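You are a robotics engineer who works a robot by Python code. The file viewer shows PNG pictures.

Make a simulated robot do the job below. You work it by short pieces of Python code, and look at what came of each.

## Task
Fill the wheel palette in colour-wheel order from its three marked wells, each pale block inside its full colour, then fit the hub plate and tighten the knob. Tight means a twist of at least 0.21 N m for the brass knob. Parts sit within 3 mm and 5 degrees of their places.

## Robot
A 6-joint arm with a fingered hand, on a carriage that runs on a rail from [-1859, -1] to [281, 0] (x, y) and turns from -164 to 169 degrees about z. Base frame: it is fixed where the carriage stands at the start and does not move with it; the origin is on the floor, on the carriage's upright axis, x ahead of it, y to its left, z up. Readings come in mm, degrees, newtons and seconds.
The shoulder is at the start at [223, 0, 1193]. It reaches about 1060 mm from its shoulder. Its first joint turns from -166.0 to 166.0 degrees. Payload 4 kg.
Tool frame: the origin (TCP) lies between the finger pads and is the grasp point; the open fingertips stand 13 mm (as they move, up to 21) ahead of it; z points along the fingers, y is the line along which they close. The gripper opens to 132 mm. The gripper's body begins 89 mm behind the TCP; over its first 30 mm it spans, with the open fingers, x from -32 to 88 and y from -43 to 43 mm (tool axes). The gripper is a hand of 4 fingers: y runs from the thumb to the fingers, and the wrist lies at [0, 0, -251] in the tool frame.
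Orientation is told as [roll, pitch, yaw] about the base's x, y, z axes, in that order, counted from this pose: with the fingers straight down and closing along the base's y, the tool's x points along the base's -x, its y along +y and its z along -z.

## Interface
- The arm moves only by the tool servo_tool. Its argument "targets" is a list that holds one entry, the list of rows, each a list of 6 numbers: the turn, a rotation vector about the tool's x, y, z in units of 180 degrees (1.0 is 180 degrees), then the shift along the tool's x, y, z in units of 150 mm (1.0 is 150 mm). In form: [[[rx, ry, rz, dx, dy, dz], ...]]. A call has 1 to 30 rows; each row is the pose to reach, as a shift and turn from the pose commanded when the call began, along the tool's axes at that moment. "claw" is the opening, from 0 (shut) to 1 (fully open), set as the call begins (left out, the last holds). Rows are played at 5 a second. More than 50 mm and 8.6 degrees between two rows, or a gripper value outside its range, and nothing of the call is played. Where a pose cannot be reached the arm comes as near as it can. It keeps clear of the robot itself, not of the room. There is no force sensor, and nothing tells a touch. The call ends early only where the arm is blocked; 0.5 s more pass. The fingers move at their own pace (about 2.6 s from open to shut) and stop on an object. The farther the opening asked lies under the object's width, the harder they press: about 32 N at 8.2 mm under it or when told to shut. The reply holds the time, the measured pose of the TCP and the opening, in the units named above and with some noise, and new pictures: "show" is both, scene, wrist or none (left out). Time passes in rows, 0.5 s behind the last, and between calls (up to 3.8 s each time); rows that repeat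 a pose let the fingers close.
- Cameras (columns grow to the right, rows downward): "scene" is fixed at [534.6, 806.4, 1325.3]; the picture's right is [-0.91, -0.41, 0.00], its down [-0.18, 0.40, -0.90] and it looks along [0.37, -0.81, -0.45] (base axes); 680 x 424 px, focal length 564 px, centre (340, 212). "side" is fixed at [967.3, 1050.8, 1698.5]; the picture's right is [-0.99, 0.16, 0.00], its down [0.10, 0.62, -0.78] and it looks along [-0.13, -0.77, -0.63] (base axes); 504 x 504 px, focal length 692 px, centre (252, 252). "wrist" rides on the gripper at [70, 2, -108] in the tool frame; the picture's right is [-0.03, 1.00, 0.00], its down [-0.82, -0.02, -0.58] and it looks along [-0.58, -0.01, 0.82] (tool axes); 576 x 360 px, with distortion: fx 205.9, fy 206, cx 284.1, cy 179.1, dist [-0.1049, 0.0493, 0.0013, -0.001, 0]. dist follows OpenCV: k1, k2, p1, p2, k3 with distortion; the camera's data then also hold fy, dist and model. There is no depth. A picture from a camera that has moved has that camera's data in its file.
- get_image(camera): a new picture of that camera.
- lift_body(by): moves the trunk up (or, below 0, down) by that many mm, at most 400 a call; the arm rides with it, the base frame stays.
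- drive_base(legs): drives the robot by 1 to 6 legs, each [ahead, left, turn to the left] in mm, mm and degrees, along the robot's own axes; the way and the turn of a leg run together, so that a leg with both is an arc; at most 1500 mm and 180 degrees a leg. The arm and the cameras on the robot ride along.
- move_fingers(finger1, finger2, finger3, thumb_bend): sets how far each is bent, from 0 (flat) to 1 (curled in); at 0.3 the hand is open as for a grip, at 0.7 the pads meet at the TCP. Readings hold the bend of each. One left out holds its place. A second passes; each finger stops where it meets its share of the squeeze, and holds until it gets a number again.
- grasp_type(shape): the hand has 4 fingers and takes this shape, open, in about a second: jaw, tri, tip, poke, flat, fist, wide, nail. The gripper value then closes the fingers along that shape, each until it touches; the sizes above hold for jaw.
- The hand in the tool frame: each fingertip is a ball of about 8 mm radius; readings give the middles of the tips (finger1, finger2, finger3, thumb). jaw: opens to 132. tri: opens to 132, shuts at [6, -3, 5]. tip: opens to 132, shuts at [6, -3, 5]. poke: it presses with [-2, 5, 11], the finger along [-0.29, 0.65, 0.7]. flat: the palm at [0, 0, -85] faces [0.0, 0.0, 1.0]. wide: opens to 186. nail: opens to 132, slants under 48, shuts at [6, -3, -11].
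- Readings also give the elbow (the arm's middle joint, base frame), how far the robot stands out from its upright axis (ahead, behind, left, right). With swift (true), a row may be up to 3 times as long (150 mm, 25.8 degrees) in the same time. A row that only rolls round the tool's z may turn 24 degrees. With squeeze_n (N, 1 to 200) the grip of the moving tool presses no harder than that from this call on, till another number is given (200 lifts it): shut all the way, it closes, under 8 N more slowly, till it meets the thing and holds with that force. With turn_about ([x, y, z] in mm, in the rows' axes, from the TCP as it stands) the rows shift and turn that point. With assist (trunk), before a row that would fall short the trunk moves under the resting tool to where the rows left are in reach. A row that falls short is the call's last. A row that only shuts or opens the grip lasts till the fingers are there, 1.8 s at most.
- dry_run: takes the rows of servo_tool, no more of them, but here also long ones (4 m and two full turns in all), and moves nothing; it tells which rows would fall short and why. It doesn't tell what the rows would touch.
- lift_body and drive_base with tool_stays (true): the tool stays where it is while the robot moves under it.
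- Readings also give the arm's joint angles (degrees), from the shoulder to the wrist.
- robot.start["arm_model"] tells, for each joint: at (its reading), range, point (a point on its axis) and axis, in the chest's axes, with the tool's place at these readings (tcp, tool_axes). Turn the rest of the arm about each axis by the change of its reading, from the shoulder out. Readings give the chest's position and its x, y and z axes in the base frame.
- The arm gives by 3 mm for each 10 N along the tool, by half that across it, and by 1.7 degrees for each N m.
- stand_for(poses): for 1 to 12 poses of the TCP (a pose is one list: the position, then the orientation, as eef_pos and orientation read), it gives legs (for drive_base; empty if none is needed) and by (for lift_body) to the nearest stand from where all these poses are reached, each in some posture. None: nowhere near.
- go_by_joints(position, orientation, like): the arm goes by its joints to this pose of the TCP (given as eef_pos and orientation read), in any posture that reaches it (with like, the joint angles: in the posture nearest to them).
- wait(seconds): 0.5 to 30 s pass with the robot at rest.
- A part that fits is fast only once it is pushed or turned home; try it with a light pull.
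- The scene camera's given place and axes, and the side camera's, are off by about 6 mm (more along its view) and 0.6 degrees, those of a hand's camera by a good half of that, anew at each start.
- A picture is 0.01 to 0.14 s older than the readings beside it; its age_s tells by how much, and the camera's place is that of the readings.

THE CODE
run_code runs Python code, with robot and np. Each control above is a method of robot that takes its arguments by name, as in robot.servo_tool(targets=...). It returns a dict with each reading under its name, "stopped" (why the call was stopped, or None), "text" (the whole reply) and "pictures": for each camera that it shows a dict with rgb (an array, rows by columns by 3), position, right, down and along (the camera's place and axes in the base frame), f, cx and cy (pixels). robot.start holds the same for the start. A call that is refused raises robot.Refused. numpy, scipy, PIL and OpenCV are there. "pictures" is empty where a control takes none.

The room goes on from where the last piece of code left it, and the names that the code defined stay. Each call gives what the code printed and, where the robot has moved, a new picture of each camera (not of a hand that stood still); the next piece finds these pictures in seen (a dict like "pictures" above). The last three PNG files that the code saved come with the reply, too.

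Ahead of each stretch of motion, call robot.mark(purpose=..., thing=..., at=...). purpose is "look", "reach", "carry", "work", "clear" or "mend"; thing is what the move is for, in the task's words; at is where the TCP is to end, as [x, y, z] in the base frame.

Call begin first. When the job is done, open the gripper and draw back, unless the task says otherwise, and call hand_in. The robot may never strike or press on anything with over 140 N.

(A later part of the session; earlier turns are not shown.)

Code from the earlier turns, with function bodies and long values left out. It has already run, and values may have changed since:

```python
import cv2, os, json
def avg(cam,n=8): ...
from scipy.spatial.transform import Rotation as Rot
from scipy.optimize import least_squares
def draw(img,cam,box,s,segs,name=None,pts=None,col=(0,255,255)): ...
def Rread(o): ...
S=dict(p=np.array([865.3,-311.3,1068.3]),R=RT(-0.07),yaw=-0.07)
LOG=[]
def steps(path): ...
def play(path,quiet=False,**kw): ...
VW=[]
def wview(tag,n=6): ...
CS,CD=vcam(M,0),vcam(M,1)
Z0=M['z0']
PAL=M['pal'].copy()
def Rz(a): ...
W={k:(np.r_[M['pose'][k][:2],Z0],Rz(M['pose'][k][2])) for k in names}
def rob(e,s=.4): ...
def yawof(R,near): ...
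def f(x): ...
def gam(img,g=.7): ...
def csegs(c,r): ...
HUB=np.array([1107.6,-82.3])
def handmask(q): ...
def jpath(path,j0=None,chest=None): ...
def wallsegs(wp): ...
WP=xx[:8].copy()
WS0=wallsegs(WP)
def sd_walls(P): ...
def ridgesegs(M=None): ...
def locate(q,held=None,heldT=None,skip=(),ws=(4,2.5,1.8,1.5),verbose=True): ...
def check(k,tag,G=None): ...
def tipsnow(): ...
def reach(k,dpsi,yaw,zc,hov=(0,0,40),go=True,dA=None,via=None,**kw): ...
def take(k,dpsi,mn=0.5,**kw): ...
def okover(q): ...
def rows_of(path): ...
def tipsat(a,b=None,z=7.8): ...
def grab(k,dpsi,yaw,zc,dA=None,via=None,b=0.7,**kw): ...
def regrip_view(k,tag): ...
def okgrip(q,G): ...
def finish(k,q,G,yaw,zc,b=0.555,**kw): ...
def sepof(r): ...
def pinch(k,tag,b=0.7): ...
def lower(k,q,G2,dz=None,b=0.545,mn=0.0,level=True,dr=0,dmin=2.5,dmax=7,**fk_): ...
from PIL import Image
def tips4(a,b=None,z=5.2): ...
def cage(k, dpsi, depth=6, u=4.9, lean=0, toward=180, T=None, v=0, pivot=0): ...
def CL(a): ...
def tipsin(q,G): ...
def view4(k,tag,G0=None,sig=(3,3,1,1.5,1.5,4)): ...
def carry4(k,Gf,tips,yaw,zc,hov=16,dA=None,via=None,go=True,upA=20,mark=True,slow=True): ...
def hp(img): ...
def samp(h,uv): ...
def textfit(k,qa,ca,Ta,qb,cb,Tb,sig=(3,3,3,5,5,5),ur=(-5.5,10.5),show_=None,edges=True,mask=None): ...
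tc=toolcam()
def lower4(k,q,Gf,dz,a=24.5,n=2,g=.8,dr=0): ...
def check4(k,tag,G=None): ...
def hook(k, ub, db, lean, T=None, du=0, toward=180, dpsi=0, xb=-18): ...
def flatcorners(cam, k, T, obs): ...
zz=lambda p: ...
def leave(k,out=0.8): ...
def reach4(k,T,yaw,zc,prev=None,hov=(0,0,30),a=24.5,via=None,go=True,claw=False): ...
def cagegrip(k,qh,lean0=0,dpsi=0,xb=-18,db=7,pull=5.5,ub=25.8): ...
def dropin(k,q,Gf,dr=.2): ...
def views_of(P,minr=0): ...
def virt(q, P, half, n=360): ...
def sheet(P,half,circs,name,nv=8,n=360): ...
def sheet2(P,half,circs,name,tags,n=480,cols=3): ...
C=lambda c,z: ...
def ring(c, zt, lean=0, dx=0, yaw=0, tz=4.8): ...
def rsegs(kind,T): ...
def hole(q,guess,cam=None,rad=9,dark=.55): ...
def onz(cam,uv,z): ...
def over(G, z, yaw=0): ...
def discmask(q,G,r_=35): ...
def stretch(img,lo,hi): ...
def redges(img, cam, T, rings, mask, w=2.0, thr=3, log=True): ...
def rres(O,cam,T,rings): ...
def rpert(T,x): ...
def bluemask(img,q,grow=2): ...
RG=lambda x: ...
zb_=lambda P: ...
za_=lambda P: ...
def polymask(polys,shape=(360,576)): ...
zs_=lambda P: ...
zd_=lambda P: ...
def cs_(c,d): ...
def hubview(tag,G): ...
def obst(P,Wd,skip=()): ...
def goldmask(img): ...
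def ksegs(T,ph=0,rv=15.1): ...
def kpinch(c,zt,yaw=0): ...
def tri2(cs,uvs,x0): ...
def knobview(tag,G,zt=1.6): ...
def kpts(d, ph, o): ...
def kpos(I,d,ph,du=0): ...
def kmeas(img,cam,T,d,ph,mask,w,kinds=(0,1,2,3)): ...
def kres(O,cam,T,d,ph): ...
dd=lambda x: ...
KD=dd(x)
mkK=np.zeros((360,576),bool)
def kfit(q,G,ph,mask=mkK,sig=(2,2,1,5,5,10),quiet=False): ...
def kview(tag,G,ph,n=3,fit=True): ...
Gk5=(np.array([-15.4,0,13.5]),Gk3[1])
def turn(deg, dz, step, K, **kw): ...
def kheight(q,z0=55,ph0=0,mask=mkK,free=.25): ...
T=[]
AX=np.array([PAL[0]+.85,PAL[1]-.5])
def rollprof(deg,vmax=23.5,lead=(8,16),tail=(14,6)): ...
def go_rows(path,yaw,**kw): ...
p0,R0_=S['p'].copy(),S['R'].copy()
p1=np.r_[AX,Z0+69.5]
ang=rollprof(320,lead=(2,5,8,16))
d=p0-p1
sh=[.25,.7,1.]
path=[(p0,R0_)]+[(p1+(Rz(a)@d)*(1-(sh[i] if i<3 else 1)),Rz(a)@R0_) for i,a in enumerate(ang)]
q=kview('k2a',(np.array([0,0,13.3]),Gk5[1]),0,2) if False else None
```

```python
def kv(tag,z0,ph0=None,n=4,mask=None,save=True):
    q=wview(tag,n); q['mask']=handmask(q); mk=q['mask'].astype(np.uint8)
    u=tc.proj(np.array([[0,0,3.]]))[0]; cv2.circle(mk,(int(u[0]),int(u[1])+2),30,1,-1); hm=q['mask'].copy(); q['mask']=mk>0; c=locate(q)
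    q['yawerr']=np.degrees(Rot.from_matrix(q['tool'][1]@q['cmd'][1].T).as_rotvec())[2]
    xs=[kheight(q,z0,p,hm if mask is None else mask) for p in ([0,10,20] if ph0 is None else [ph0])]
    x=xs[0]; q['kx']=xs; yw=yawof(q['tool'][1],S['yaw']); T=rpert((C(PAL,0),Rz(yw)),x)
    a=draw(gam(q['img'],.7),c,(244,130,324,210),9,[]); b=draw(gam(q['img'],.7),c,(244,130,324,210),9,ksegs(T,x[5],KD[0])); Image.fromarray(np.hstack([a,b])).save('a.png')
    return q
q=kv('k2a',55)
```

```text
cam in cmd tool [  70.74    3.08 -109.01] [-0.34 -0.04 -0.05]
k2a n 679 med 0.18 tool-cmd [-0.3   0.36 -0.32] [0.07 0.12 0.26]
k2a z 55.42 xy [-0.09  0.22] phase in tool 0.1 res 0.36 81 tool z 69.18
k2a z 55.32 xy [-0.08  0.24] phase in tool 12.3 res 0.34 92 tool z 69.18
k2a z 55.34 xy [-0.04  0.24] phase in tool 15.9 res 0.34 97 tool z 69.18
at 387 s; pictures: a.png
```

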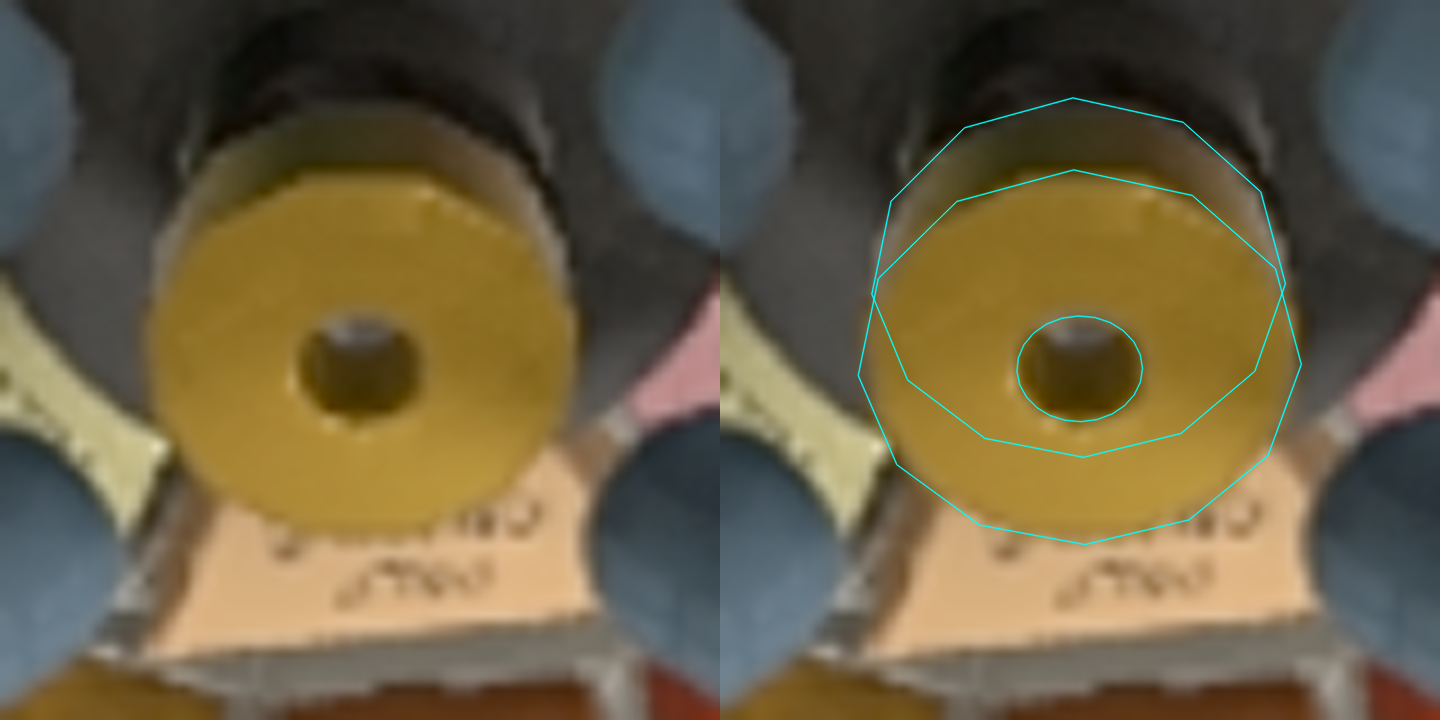

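```python
def roll(deg,dz,grip=None,lead=(7,16),tail=(14,6),**kw):
    # deg>0: clockwise seen from above; first row only works the grip
    ang=rollprof(deg,lead=lead,tail=tail); p0,R0_=S['p'].copy(),S['R'].copy()
    path=([(p0,R0_)] if grip is not None else [])+[(p0-[0,0,dz*a/deg],Rz(-a)@R0_) for a in ang]
    J=jpath(path); assert np.abs(J[:,6]).max()<169,J[:,6]
    rows=([[0.]*6] if grip is not None else [])+[[0,0,float(a/180),0,0,float(dz*a/deg/150)] for a in ang]
    if grip is not None: kw['claw']=CL(grip)
    r=robot.servo_tool(targets=[rows],**kw)
    S['p'],S['R']=path[-1]; S['yaw']=S['yaw']-deg
    LOG.append((S['p'].copy(),S['R'].copy(),{k:v for k,v in r.items() if k!='pictures'}))
    print('t',r['clock'],'rows',len(rows),'stop',r['stopped'],'yaw',round(S['yaw'],1),'err',np.array(r['eef_pos'])-S['p'],np.degrees(Rot.from_matrix(Rread(r['orientation'])@S['R'].T).as_rotvec()),'j7',r['joint angles'][-1],'tips',r['fingertips'],r['width'])
    assert not r['stopped'],r['text']
    return r
robot.mark(purpose='work',thing='brass knob',at=[float(v) for v in S['p']-[0,0,1.3]])
try:
    r=roll(320,1.3,grip=11,squeeze_n=8)
except robot.Refused as e: print('refused',e)
```

```text
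t 391.6 rows 17 stop None yaw -265 err [-1.02  0.09 -0.48] [ 0.27  0.2  -0.1 ] j7 159.8 tips [[18.2, 8.9, 4.4], [-18.0, 11.1, 4.1], [-18.4, -9.1, 4.1], [19.3, -10.3, 4.8]] 6.1
at 392 s; pictures: scene, wrist, side
```

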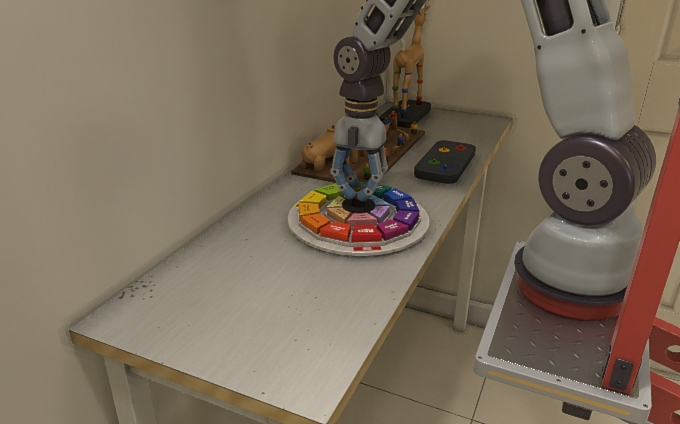

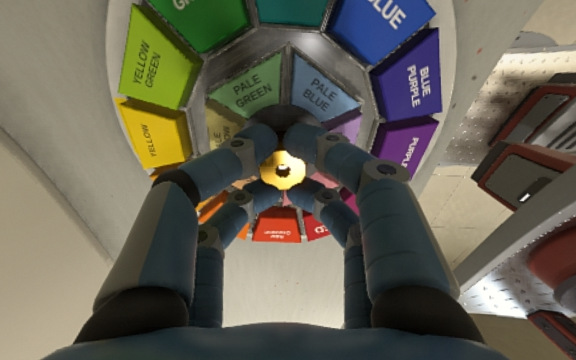

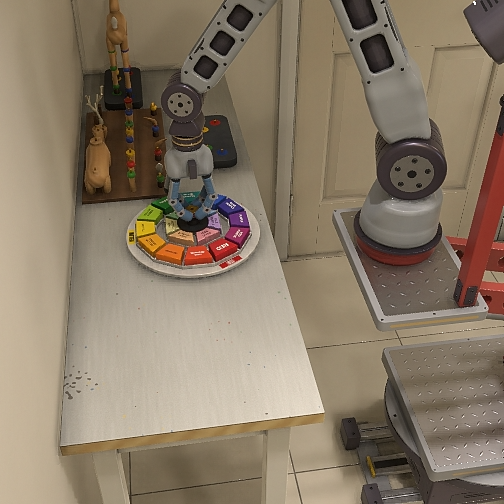

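```python
qb=kv('k2b',54,14,n=2); import shutil; shutil.copy('a.png','b.png')
robot.mark(purpose='work',thing='brass knob',at=[float(v) for v in S['p']])
r=roll(-320,0,grip=21)
q=kv('k3a',54)
```

```text
cam in cmd tool [  69.99    3.03 -109.41] [-0.12 -0.3   0.14]
k2b n 650 med 0.19 tool-cmd [-0.88  0.36 -0.13] [0.27 0.06 0.14]
k2b z 54.95 xy [ 0.01 -0.03] phase in tool 10.5 res 0.36 19 tool z 68.07
t 395.8 rows 17 stop None yaw 55 err [-0.92 -0.21 -0.98] [ 0.03  0.07 -0.  ] j7 -160.1 tips [[18.3, 21.4, 5.7], [-18.0, 21.3, 4.7], [-18.2, -21.2, 5.1], [19.4, -21.4, 5.3]] 27.3
cam in cmd tool [  71.03    2.27 -108.01] [-0.12  0.02 -0.1 ]
k3a n 669 med 0.17 tool-cmd [-0.98  0.54 -0.55] [ 0.03 -0.    0.21]
k3a z 54.2 xy [-0.09  0.19] phase in tool -0.3 res 0.32 68 tool z 67.65
k3a z 54.39 xy [-0.07  0.17] phase in tool 6.6 res 0.34 83 tool z 67.65
k3a z 54.18 xy [-0.07  0.2 ] phase in tool 26.0 res 0.33 76 tool z 67.65
at 396 s; pictures: scene, wrist, side, b.png, a.png
```

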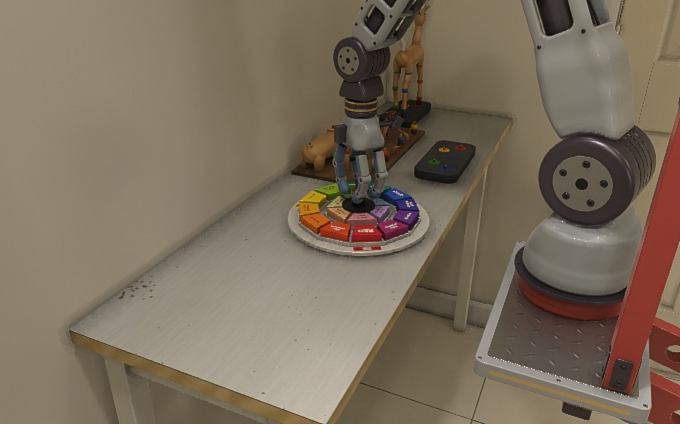

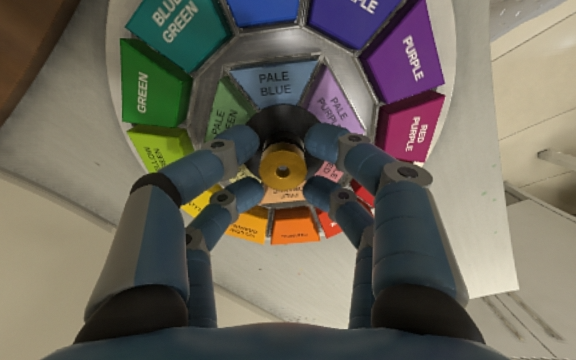

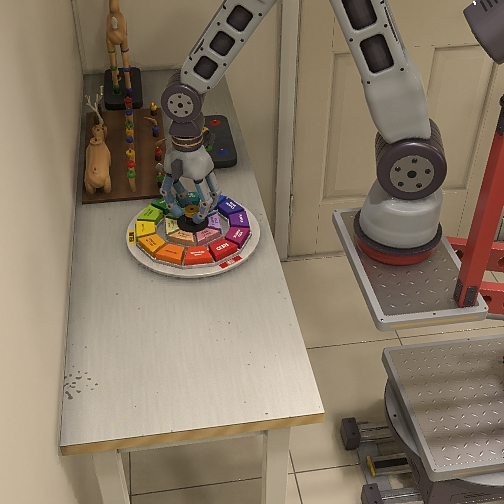

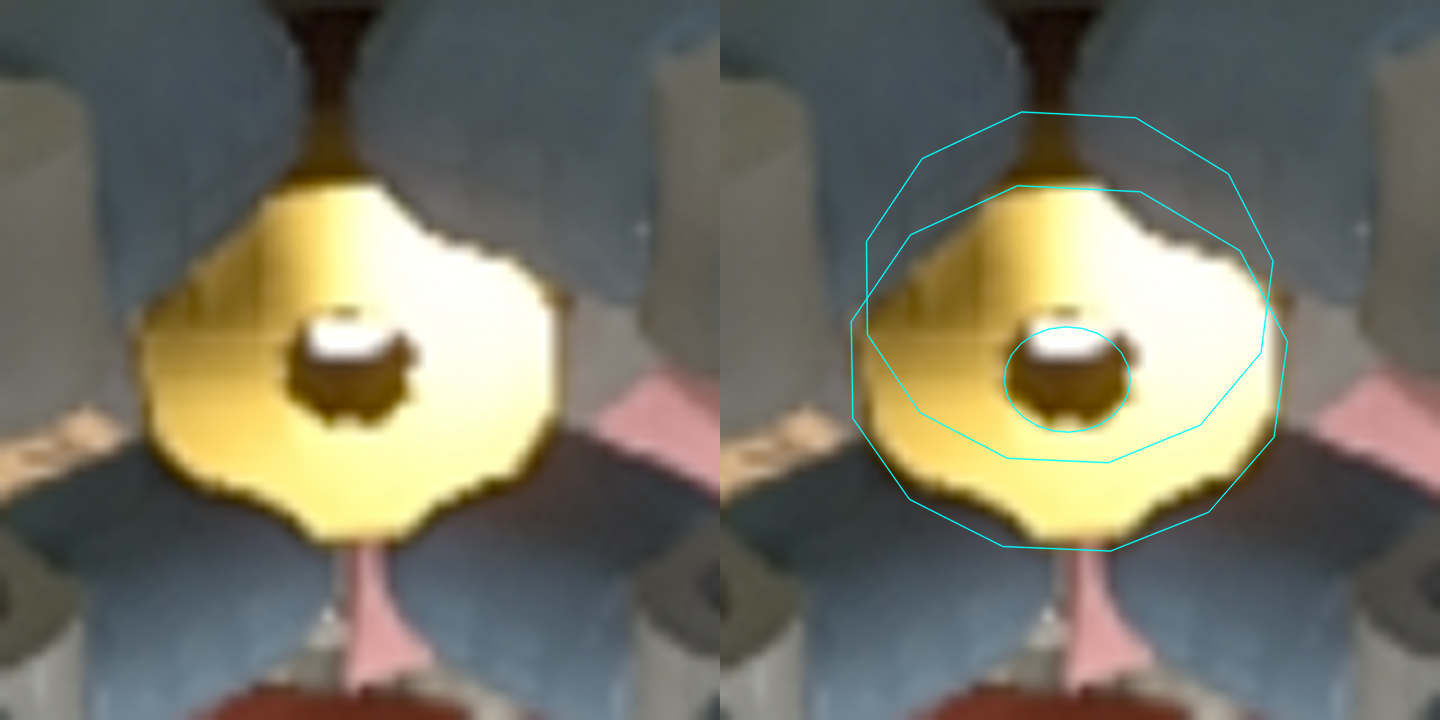

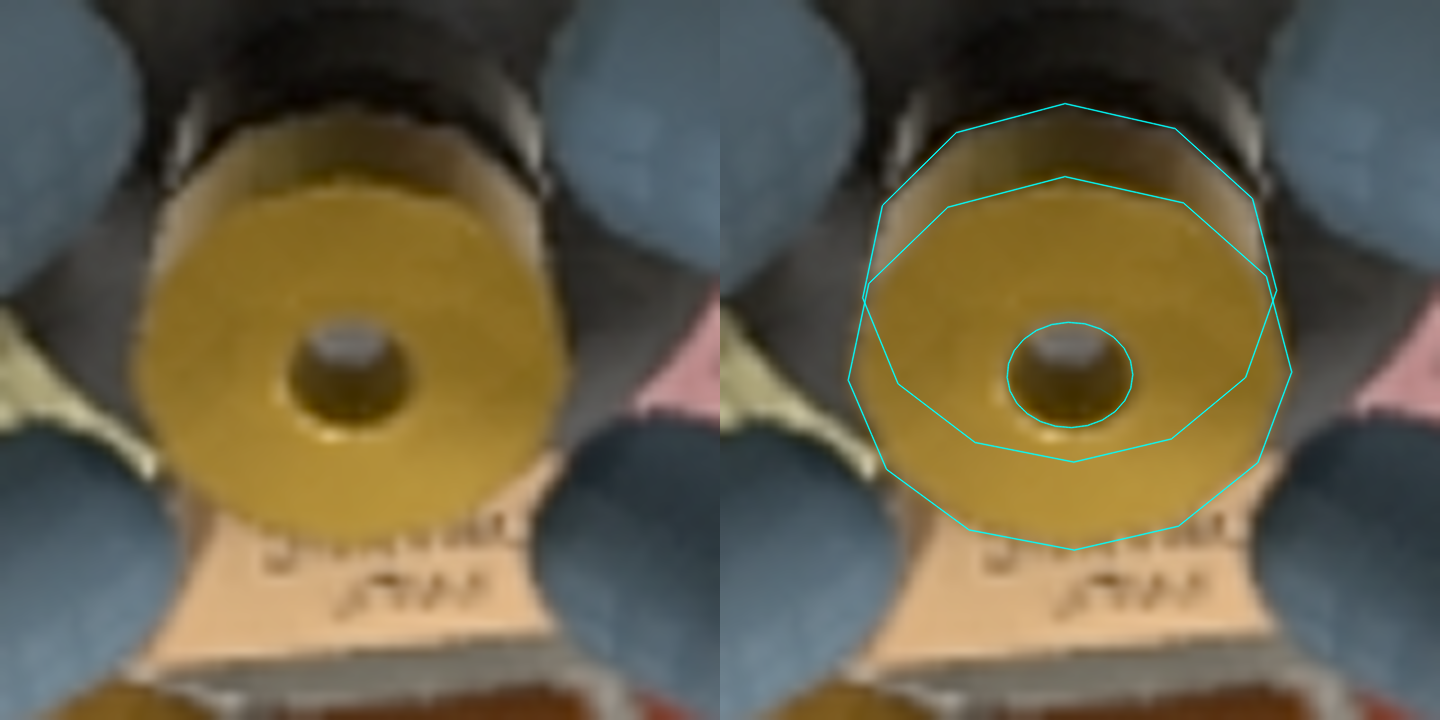

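```python
zk=54.2
for i in (3,4,5):
    robot.mark(purpose='work',thing='brass knob',at=[float(v) for v in S['p']-[0,0,1.15]])
    r=roll(320,1.15,grip=11,squeeze_n=8)
    qb=wview(f'k{i}b',1)
    r=roll(-320,0,grip=21)
    q=kv(f'k{i+1}a',zk-1.1,n=3); z=np.mean([x[2] for x in q['kx']]); print('knob z',z.round(2),'down',(zk-z).round(2))
    if zk-z<.7: zk=z; break
    zk=z
```

```text
t 400.3 rows 17 stop None yaw -265 err [-1.02 -0.71 -1.13] [ 0.27  0.2  -0.1 ] j7 159.9 tips [[18.5, 7.9, 4.1], [-17.8, 9.1, 4.6], [-18.0, -7.9, 3.9], [19.9, -8.3, 4.3]] 5.8
cam in cmd tool [  70.8     4.09 -107.85] [-0.17 -0.42  0.14]
t 404.7 rows 17 stop None yaw 55 err [0.48 0.19 0.07] [-0.05  0.13  0.1 ] j7 -159.9 tips [[17.5, 20.9, 5.3], [-17.6, 21.2, 6.2], [-18.0, -20.6, 5.6], [18.7, -20.8, 4.9]] 26.2
cam in cmd tool [  70.57    2.84 -107.86] [-0.15  0.15 -0.15]
k4a n 676 med 0.18 tool-cmd [-0.03  0.73 -0.26] [0.01 0.04 0.39]
k4a z 52.88 xy [-0.03  0.13] phase in tool -1.9 res 0.33 69 tool z 66.79
k4a z 52.98 xy [-0.08  0.18] phase in tool 13.3 res 0.31 80 tool z 66.79
k4a z 53.1 xy [-0.11  0.16] phase in tool 16.9 res 0.31 79 tool z 66.79
knob z 52.99 down 1.21
t 409.1 rows 17 stop None yaw -265 err [-0.42  0.49  0.62] [0.38 0.11 0.  ] j7 159.7 tips [[18.1, 10.6, 5.1], [-18.0, 9.8, 5.1], [-17.4, -8.8, 6.1], [19.1, -10.0, 5.4]] 4.5
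cam in cmd tool [  70.22    3.85 -108.81] [-0.07 -0.36  0.04]
t 413.7 rows 17 stop None yaw 55 err [-1.82  0.89 -0.18] [ 0.09  0.15 -0.  ] j7 -160.0 tips [[17.8, 21.1, 5.7], [-18.9, 20.7, 4.7], [-17.6, -20.7, 4.5], [18.6, -21.3, 4.7]] 26.0
cam in cmd tool [  71.34    1.32 -109.11] [-0.25  0.09 -0.03]
k5a n 685 med 0.17 tool-cmd [-0.62  0.14 -0.27] [0.03 0.11 0.29]
k5a z 52.14 xy [-0.09  0.24] phase in tool 1.0 res 0.31 73 tool z 65.63
k5a z 52.47 xy [-0.09  0.24] phase in tool 8.7 res 0.33 79 tool z 65.63
k5a z 51.98 xy [-0.08  0.24] phase in tool 24.8 res 0.31 85 tool z 65.63
knob z 52.19 down 0.79
t 418.1 rows 17 stop None yaw -265 err [-0.92  0.09  0.17] [ 0.19 -0.    2.7 ] j7 157.3 tips [[18.1, 4.9, 3.4], [-18.0, 12.2, 4.5], [-17.5, -5.5, 3.2], [18.4, -9.7, 5.0]] 3.4
cam in cmd tool [  69.22    0.25 -109.27] [-0.1  -0.14 -2.76]
t 423.1 rows 17 stop None yaw 55 err [-0.12 -0.11 -0.73] [-0.05  0.13  0.3 ] j7 -160.0 tips [[17.6, 21.3, 5.1], [-18.2, 20.9, 5.7], [-18.3, -20.4, 4.7], [19.0, -21.1, 5.8]] 25.2
cam in cmd tool [  70.04    2.6  -108.86] [-0.06  0.12 -0.23]
k6a n 440 med 0.26 tool-cmd [-0.4  -0.01 -0.44] [-0.07  0.03  0.28]
k6a z 51.35 xy [-0.09  0.2 ] phase in tool 0.8 res 0.33 73 tool z 64.31
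k6a z 51.26 xy [-0.02  0.22] phase in tool 9.0 res 0.32 82 tool z 64.31
k6a z 51.37 xy [-0.09  0.17] phase in tool 19.6 res 0.34 83 tool z 64.31
knob z 51.33 down 0.87
at 423 s; pictures: scene, wrist, side, a.png
```

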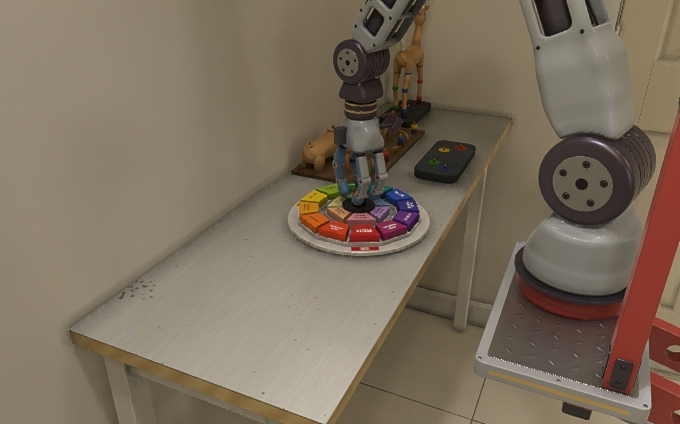

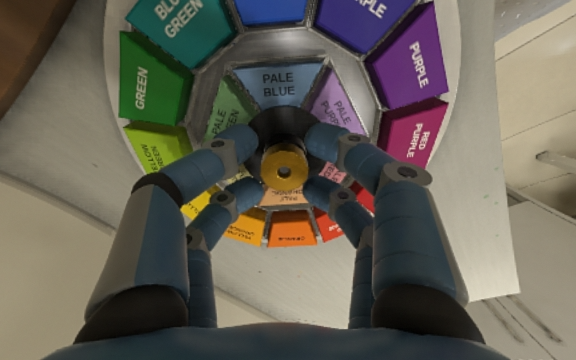

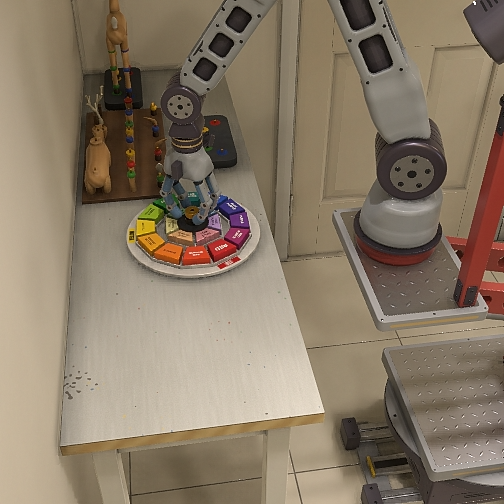

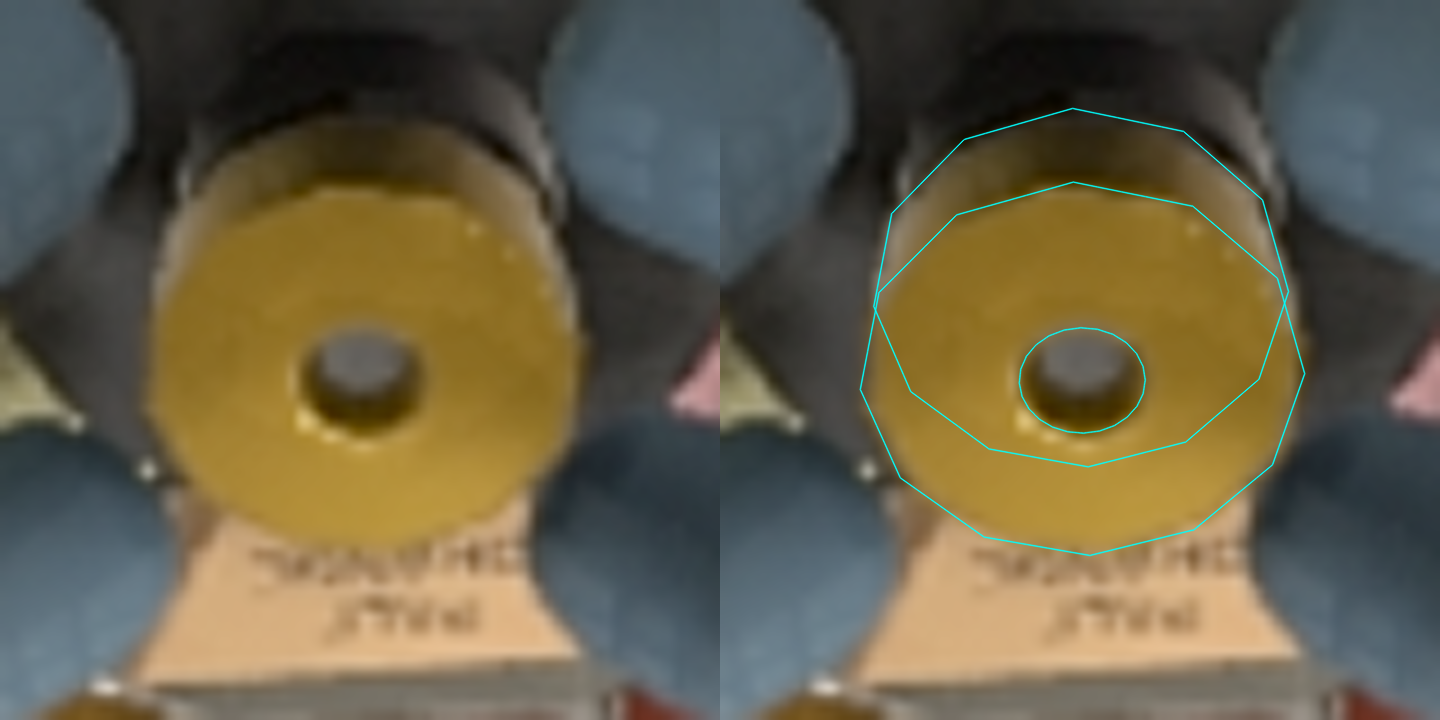

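```python
print([ (q['tag']) for q in VW[-10:]])
print(PAL, WP if np.size(WP)<20 else type(WP))
print(list(W.keys()))
k5a,k5b,k6a=VW[-3],VW[-2],VW[-1]; k4b=VW[-4]
Image.fromarray(np.vstack([np.hstack([k5a['rgb'],k6a['rgb']]),np.hstack([k4b['rgb'],k5b['rgb']])])).resize((1728,1080),Image.BICUBIC).save('a.png')
```

```text
['knobt2', 'k2a', 'k2b', 'k3a', 'k3b', 'k4a', 'k4b', 'k5a', 'k5b', 'k6a']
[ 906.67 -109.59    0.08  139.3    10.63  121.94  134.95   24.69] [ 21.09  58.76  74.98 118.63   1.52   0.68  20.43  20.07]
['BP', 'pP', 'RO', 'B', 'BG', 'P', 'pO', 'pB', 'G', 'YG', 'pY', 'pR', 'RP', 'Y', 'O', 'R', 'YO', 'pG']
at 423 s; pictures: a.png
```

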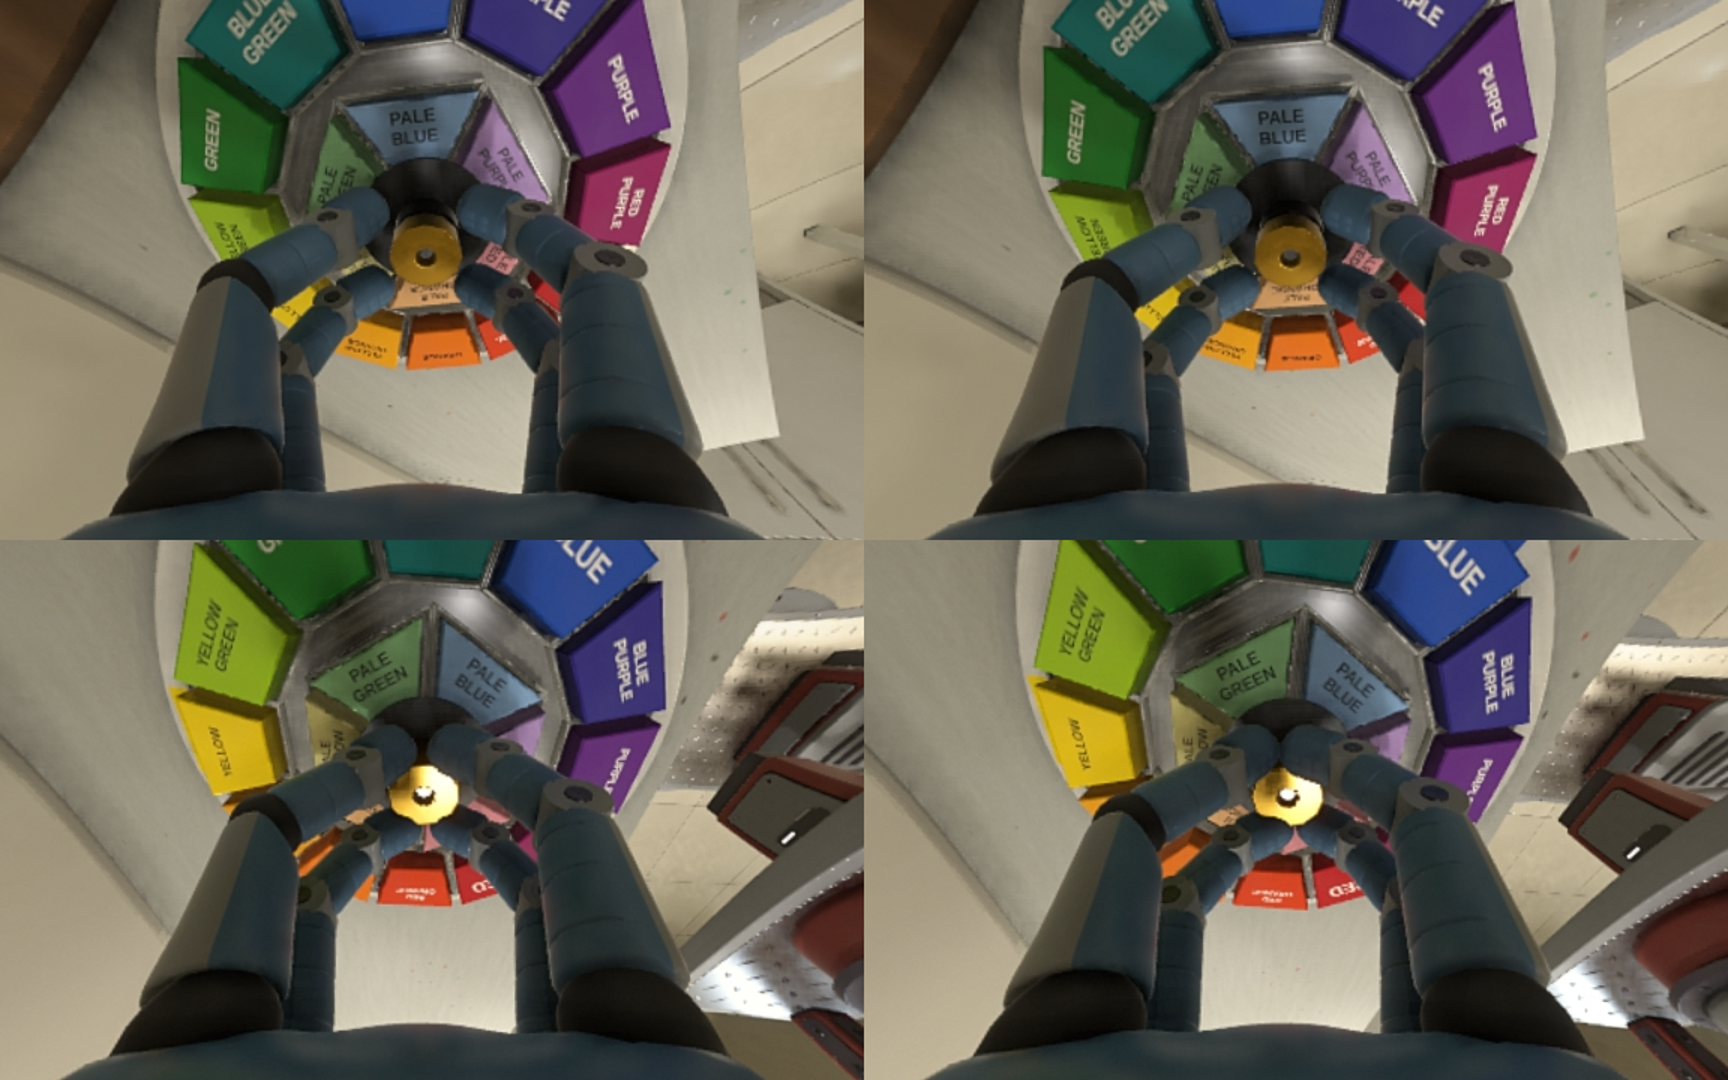

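```python
import copy
W_old=copy.deepcopy(W); PAL_old=PAL.copy(); WS0_old=copy.deepcopy(WS0)
q=wview('k6a2',14); q['mask']=handmask(q); mk=q['mask'].astype(np.uint8); cv2.circle(mk,(284,170),30,1,-1); q['mask']=mk>0
# find the palette's new turn: try the model turned about the stud
def setpal(da,dx=0,dy=0):
    global WS0
    PAL[:]=PAL_old; PAL[0]+=dx; PAL[1]+=dy; PAL[2]+=da
    for k in W_old:
        p,R=W_old[k]; W[k]=(C(PAL,0)+Rz(da)@(p-C(PAL_old,0)),Rz(da)@R)
    WS0=wallsegs(WP)
for da in(-1.5,-2.5,-3.5):
    setpal(da); print(da,end=' '); locate(q)
k6=q
```

```text
cam in cmd tool [  70.04    2.6  -108.86] [-0.06  0.12 -0.23]
-1.5 k6a2 n 682 med 0.19 tool-cmd [-0.24 -0.07 -0.47] [-0.05  0.09  0.75]
-2.5 k6a2 n 670 med 0.18 tool-cmd [-0.3   0.01 -0.45] [-0.08  0.08 -0.11]
-3.5 k6a2 n 664 med 0.2 tool-cmd [-0.46  0.06 -0.45] [-0.09  0.03 -0.93]
at 423 s; pictures: none, as the robot has not moved
```

```python
setpal(-2.05); c=locate(k6)
def cs(z,r): return csegs(C(PAL,z),r)
img=gam(np.clip(k6['img']*1.6,0,255),.5)
a=draw(img,c,(244,110,324,200),10,[]); b=draw(img,c,(244,110,324,200),10,cs(36.4,15)+cs(48.5,15)+cs(55.3,15)+cs(65.3,15)); Image.fromarray(np.hstack([a,b])).save('a.png')
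sc=avg('scene',14); sd=avg('side',14); k6['sc'],k6['sd']=sc['img'],sd['img']
L=cs(48.5,15)+cs(65.3,15)
a=draw(gam(sc['img'],.6),CS,(338,178,378,214),20,[]); b=draw(gam(sd['img'],.6),CD,(172,196,212,232),20,[]); a2=draw(gam(sc['img'],.6),CS,(338,178,378,214),20,L); b2=draw(gam(sd['img'],.6),CD,(172,196,212,232),20,L)
Image.fromarray(np.vstack([np.hstack([a,b]),np.hstack([a2,b2])])).save('b.png')
print([q['tag'] for q in VW[-32:]])
```

```text
k6a2 n 675 med 0.18 tool-cmd [-0.27 -0.01 -0.46] [-0.07  0.08  0.28]
['hublift', 'hubover', 'hubnear', 'hubin', 'hubdown', 'hubfree', 'knobhover', 'knobslid', 'knobgrip', 'knoblift', 'knoblift2', 'knobset', 'knobhover2', 'knobpinch', 'knoblift3', 'knobover', 'knobnear', 'knobon', 'knobon2', 'knobon3', 'knobt1', 'knobt2', 'k2a', 'k2b', 'k3a', 'k3b', 'k4a', 'k4b', 'k5a', 'k5b', 'k6a', 'k6a2']
at 423 s; pictures: a.png, b.png
```

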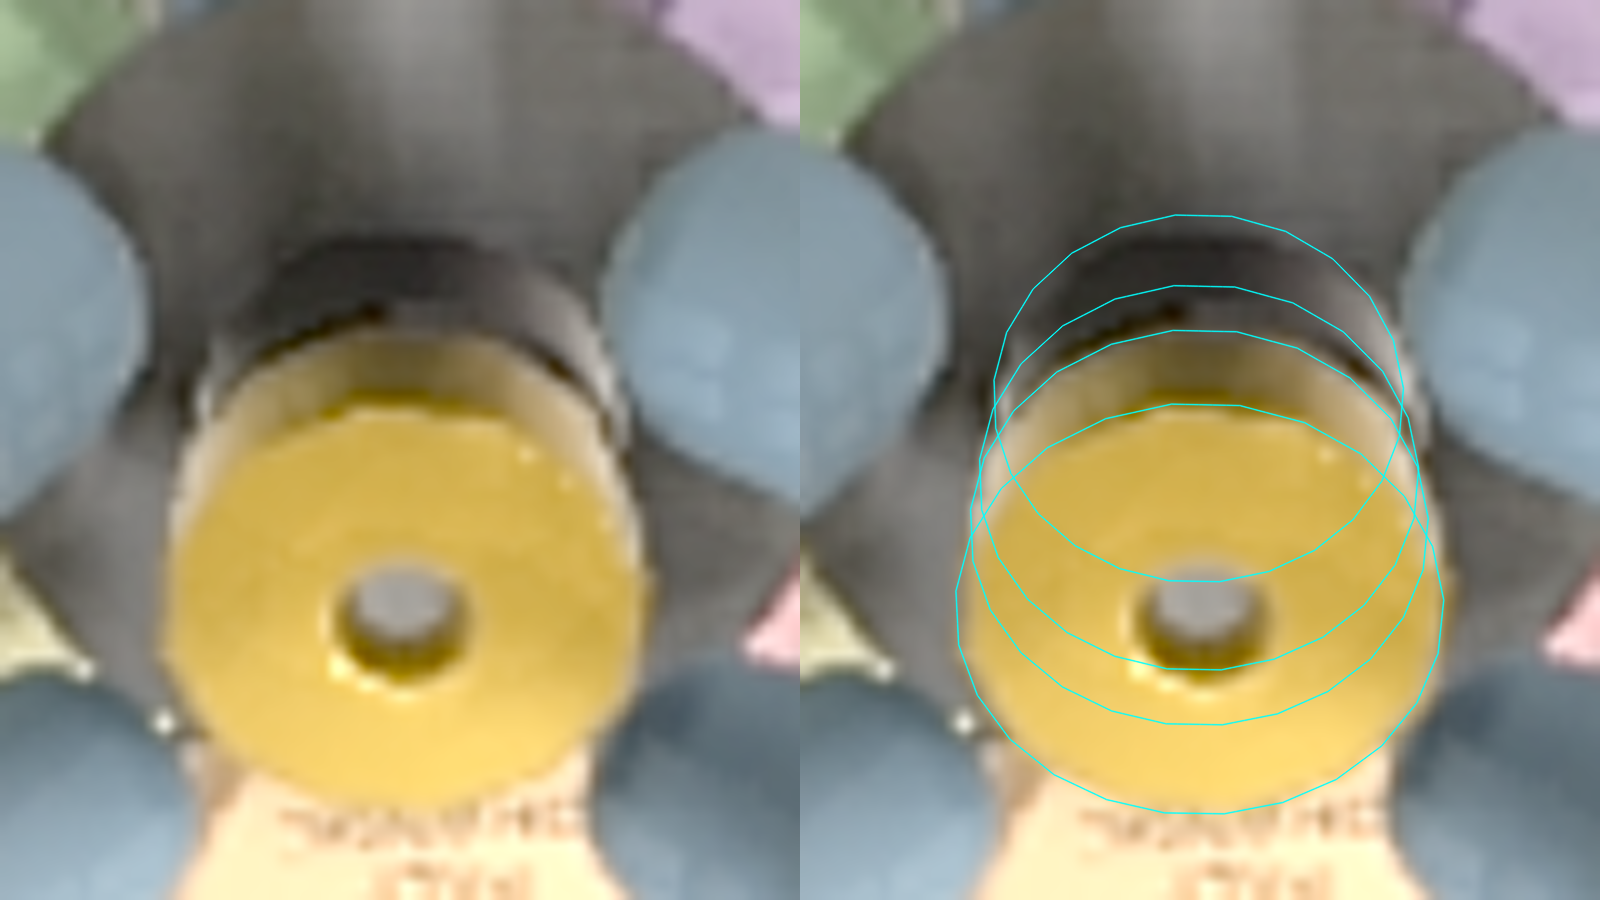

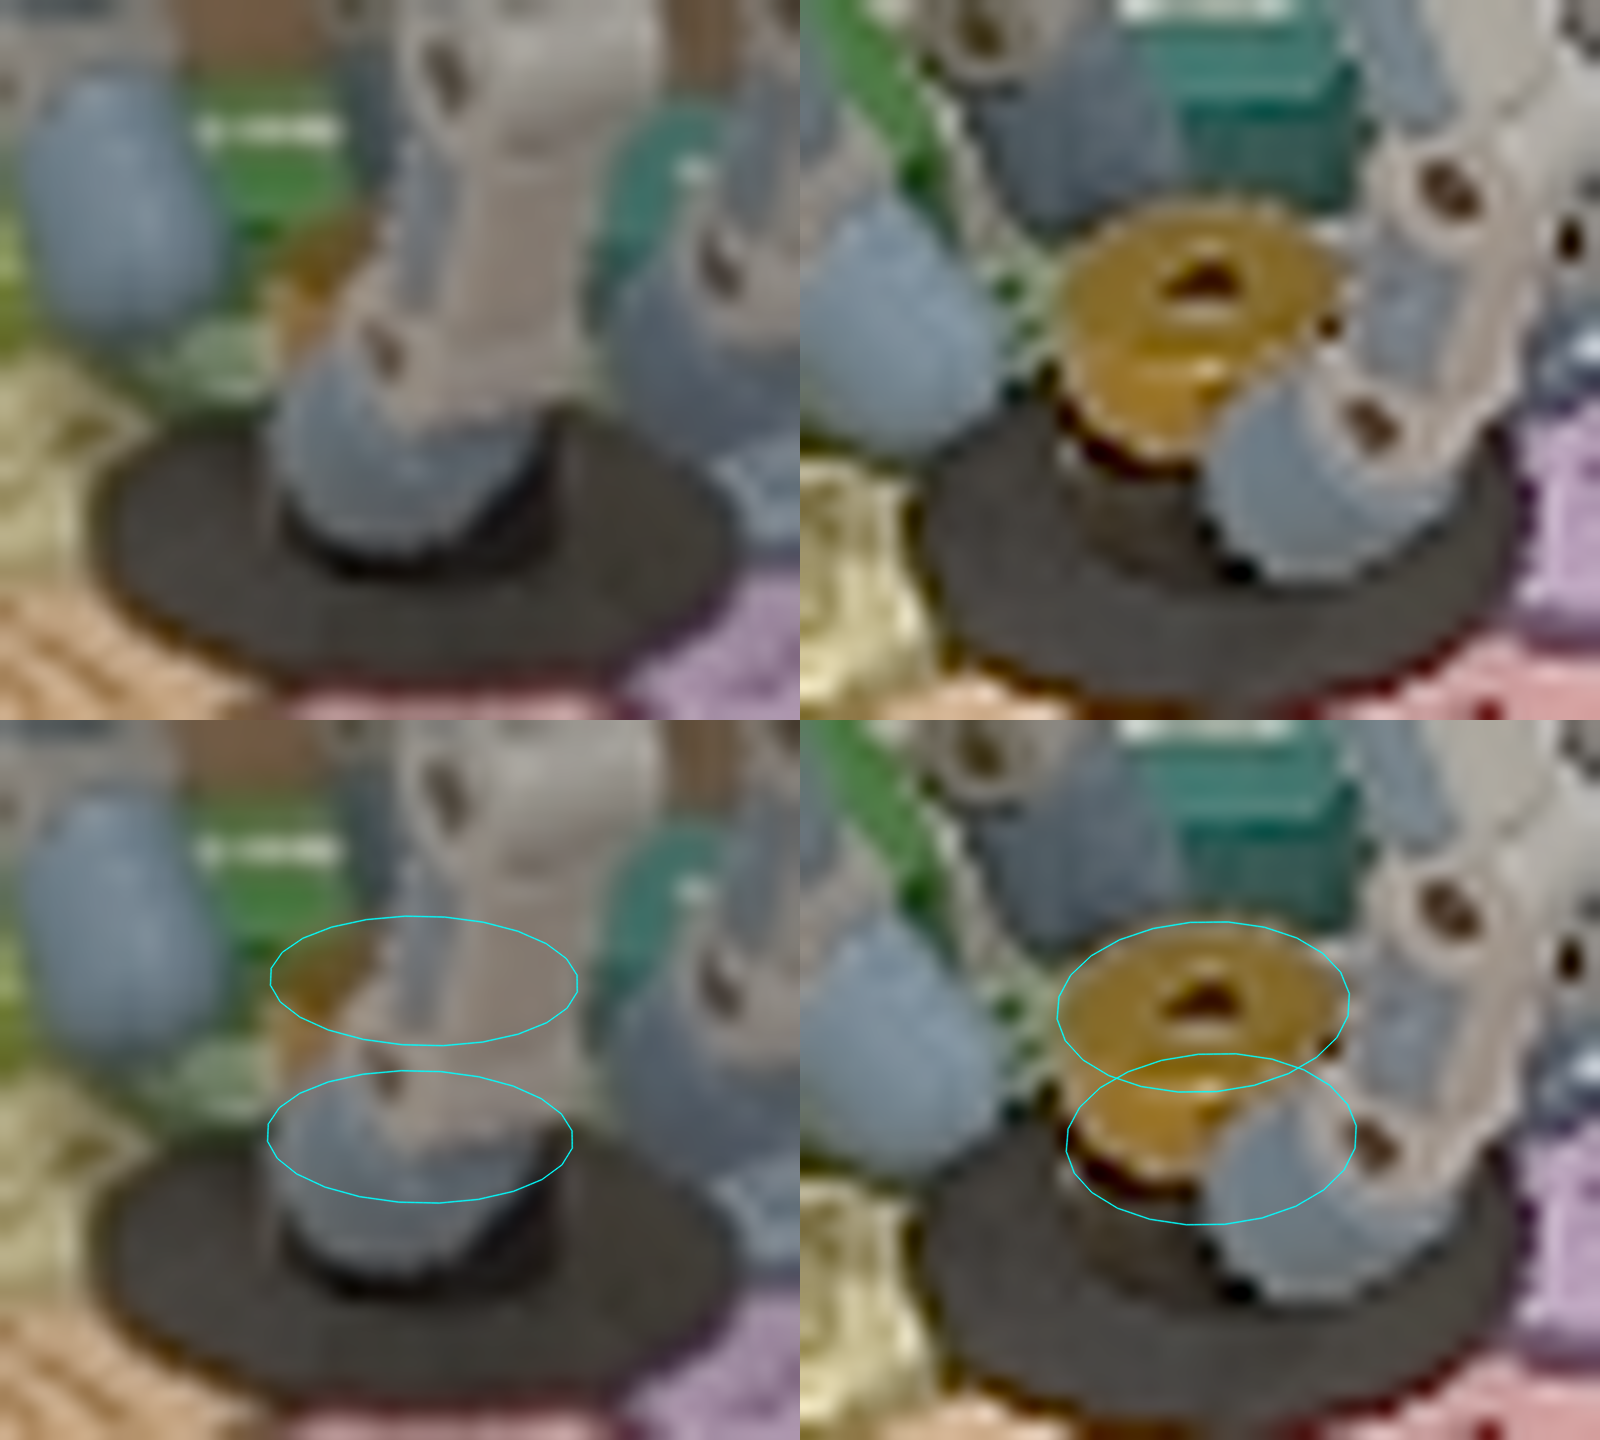

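```python
T={q['tag']:q for q in VW if 'tag' in q}
print([ (t,'loc' in T[t], 'sc' in T[t]) for t in T if t.startswith('hub') or t.startswith('knob')])
ims=[]
for t in ['hubfree','hubdown','knobover']:
    q=T[t]; c=q['loc']; u=c.proj(C(PAL,45)[None])[0]; box=(int(u[0])-50,max(0,int(u[1])-50),int(u[0])+50,max(0,int(u[1])-50)+100); print(t,u,c.pos-C(PAL,0))
    img=gam(np.clip(q['img']*1.8,0,255),.5)
    ims.append(np.vstack([draw(img,c,box,6,[]),draw(img,c,box,6,cs(36.4,33.2)+cs(48.5,15)+cs(62,4))]))
Image.fromarray(np.hstack(ims)).save('a.png')
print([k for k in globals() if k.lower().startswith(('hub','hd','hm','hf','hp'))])
```

```text
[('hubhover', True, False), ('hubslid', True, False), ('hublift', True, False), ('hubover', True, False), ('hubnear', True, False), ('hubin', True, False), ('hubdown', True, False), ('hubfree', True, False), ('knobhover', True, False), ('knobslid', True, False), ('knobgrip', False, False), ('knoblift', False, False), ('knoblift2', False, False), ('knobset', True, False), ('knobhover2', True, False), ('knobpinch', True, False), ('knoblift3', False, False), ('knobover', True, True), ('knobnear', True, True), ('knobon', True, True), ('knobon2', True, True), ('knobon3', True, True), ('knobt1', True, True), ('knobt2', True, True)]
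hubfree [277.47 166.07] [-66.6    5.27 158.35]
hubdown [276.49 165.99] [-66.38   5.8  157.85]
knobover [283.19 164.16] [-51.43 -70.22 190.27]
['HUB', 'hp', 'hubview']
at 423 s; pictures: a.png
```

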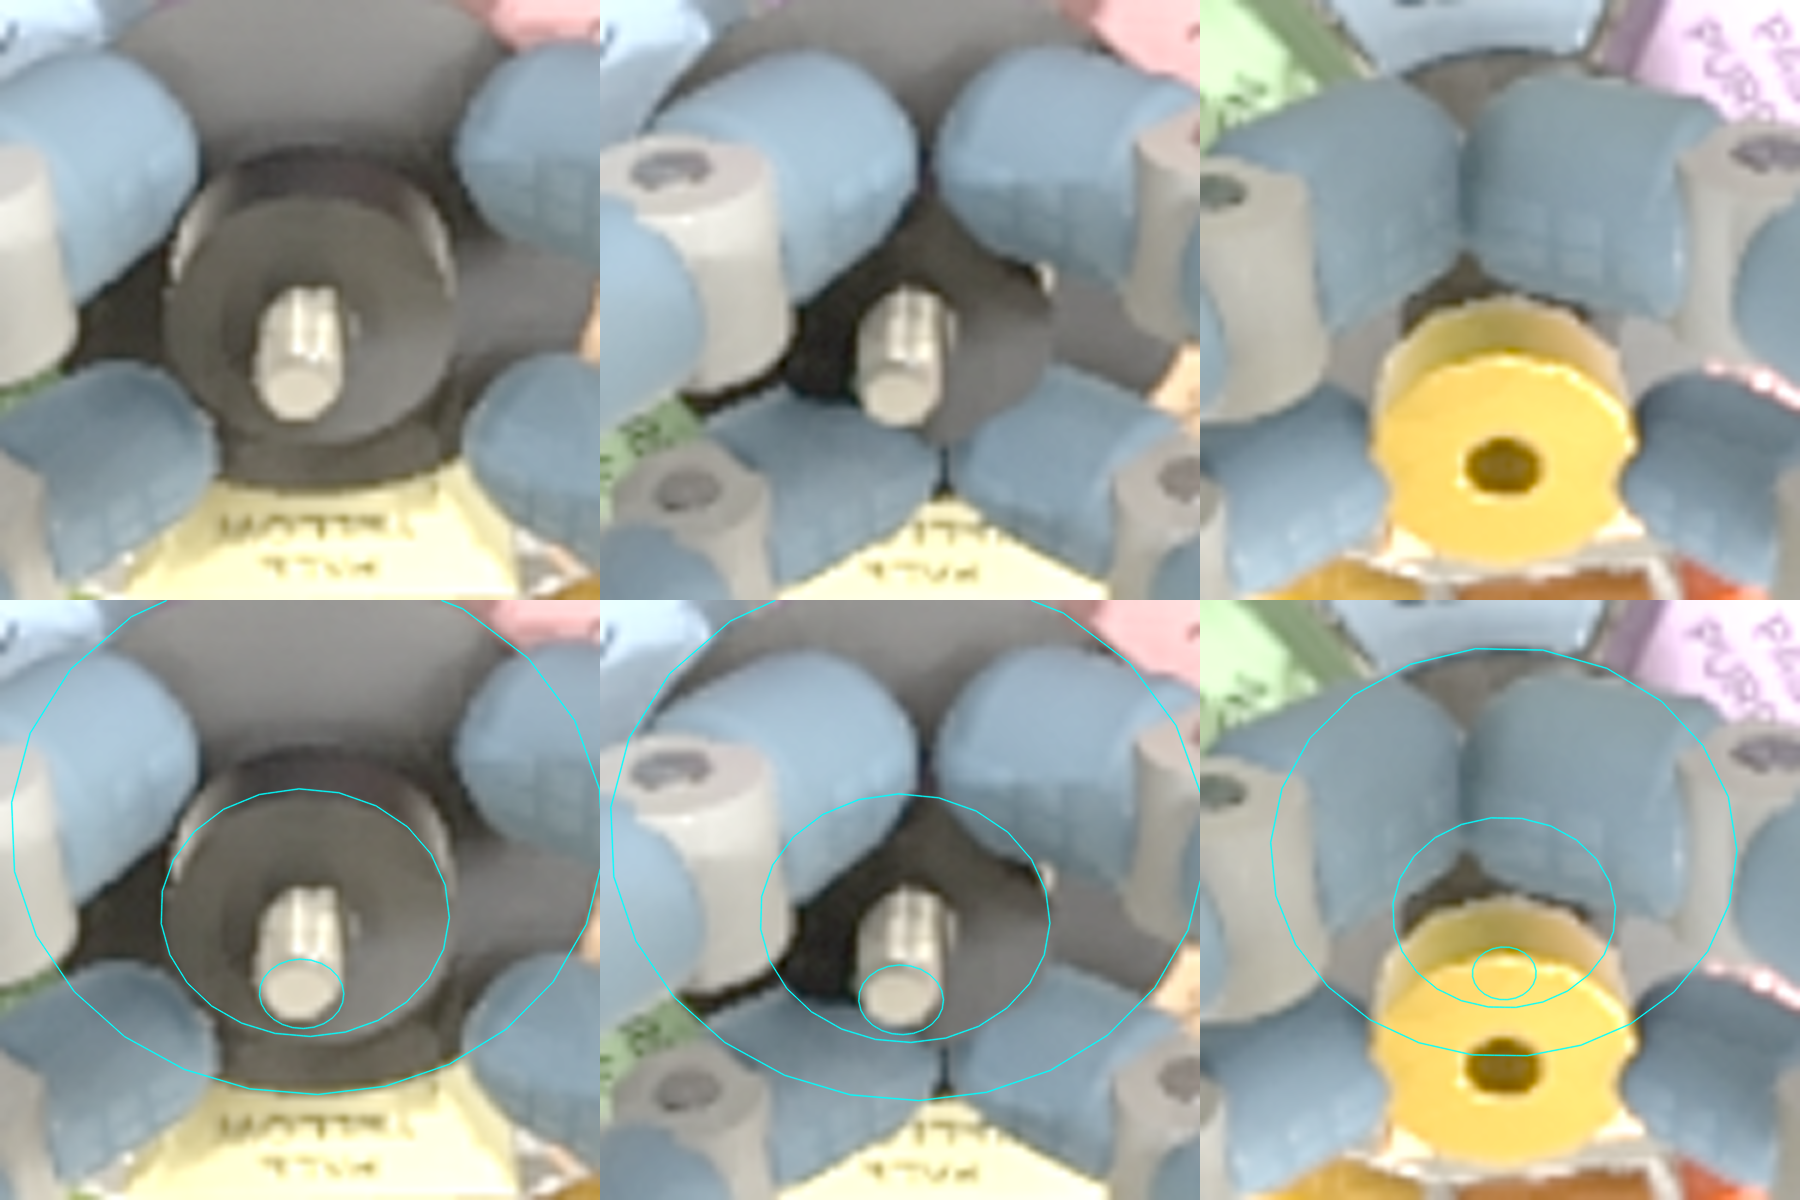

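```python
print(HUB); 
q=T['knobover']
def two(q,L,g=.5,k=1.3):
    f=lambda im:gam(np.clip(im*k,0,255),g)
    return np.vstack([np.hstack([draw(f(q['sc']),CS,(338,178,378,214),20,l),draw(f(q['sd']),CD,(172,196,212,232),20,l)]) for l in([],L)])
Image.fromarray(two(q,cs(51.3,15)+cs(37,33.2)+cs(62,4))).save('a.png')
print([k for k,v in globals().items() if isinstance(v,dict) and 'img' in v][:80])
```

```text
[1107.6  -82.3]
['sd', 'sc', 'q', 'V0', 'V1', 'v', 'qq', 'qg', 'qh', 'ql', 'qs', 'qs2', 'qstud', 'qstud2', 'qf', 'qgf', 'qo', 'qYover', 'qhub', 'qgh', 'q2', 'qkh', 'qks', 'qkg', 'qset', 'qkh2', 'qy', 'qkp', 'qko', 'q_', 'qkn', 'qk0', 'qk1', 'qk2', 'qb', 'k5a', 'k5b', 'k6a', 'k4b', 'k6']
at 423 s; pictures: a.png
```

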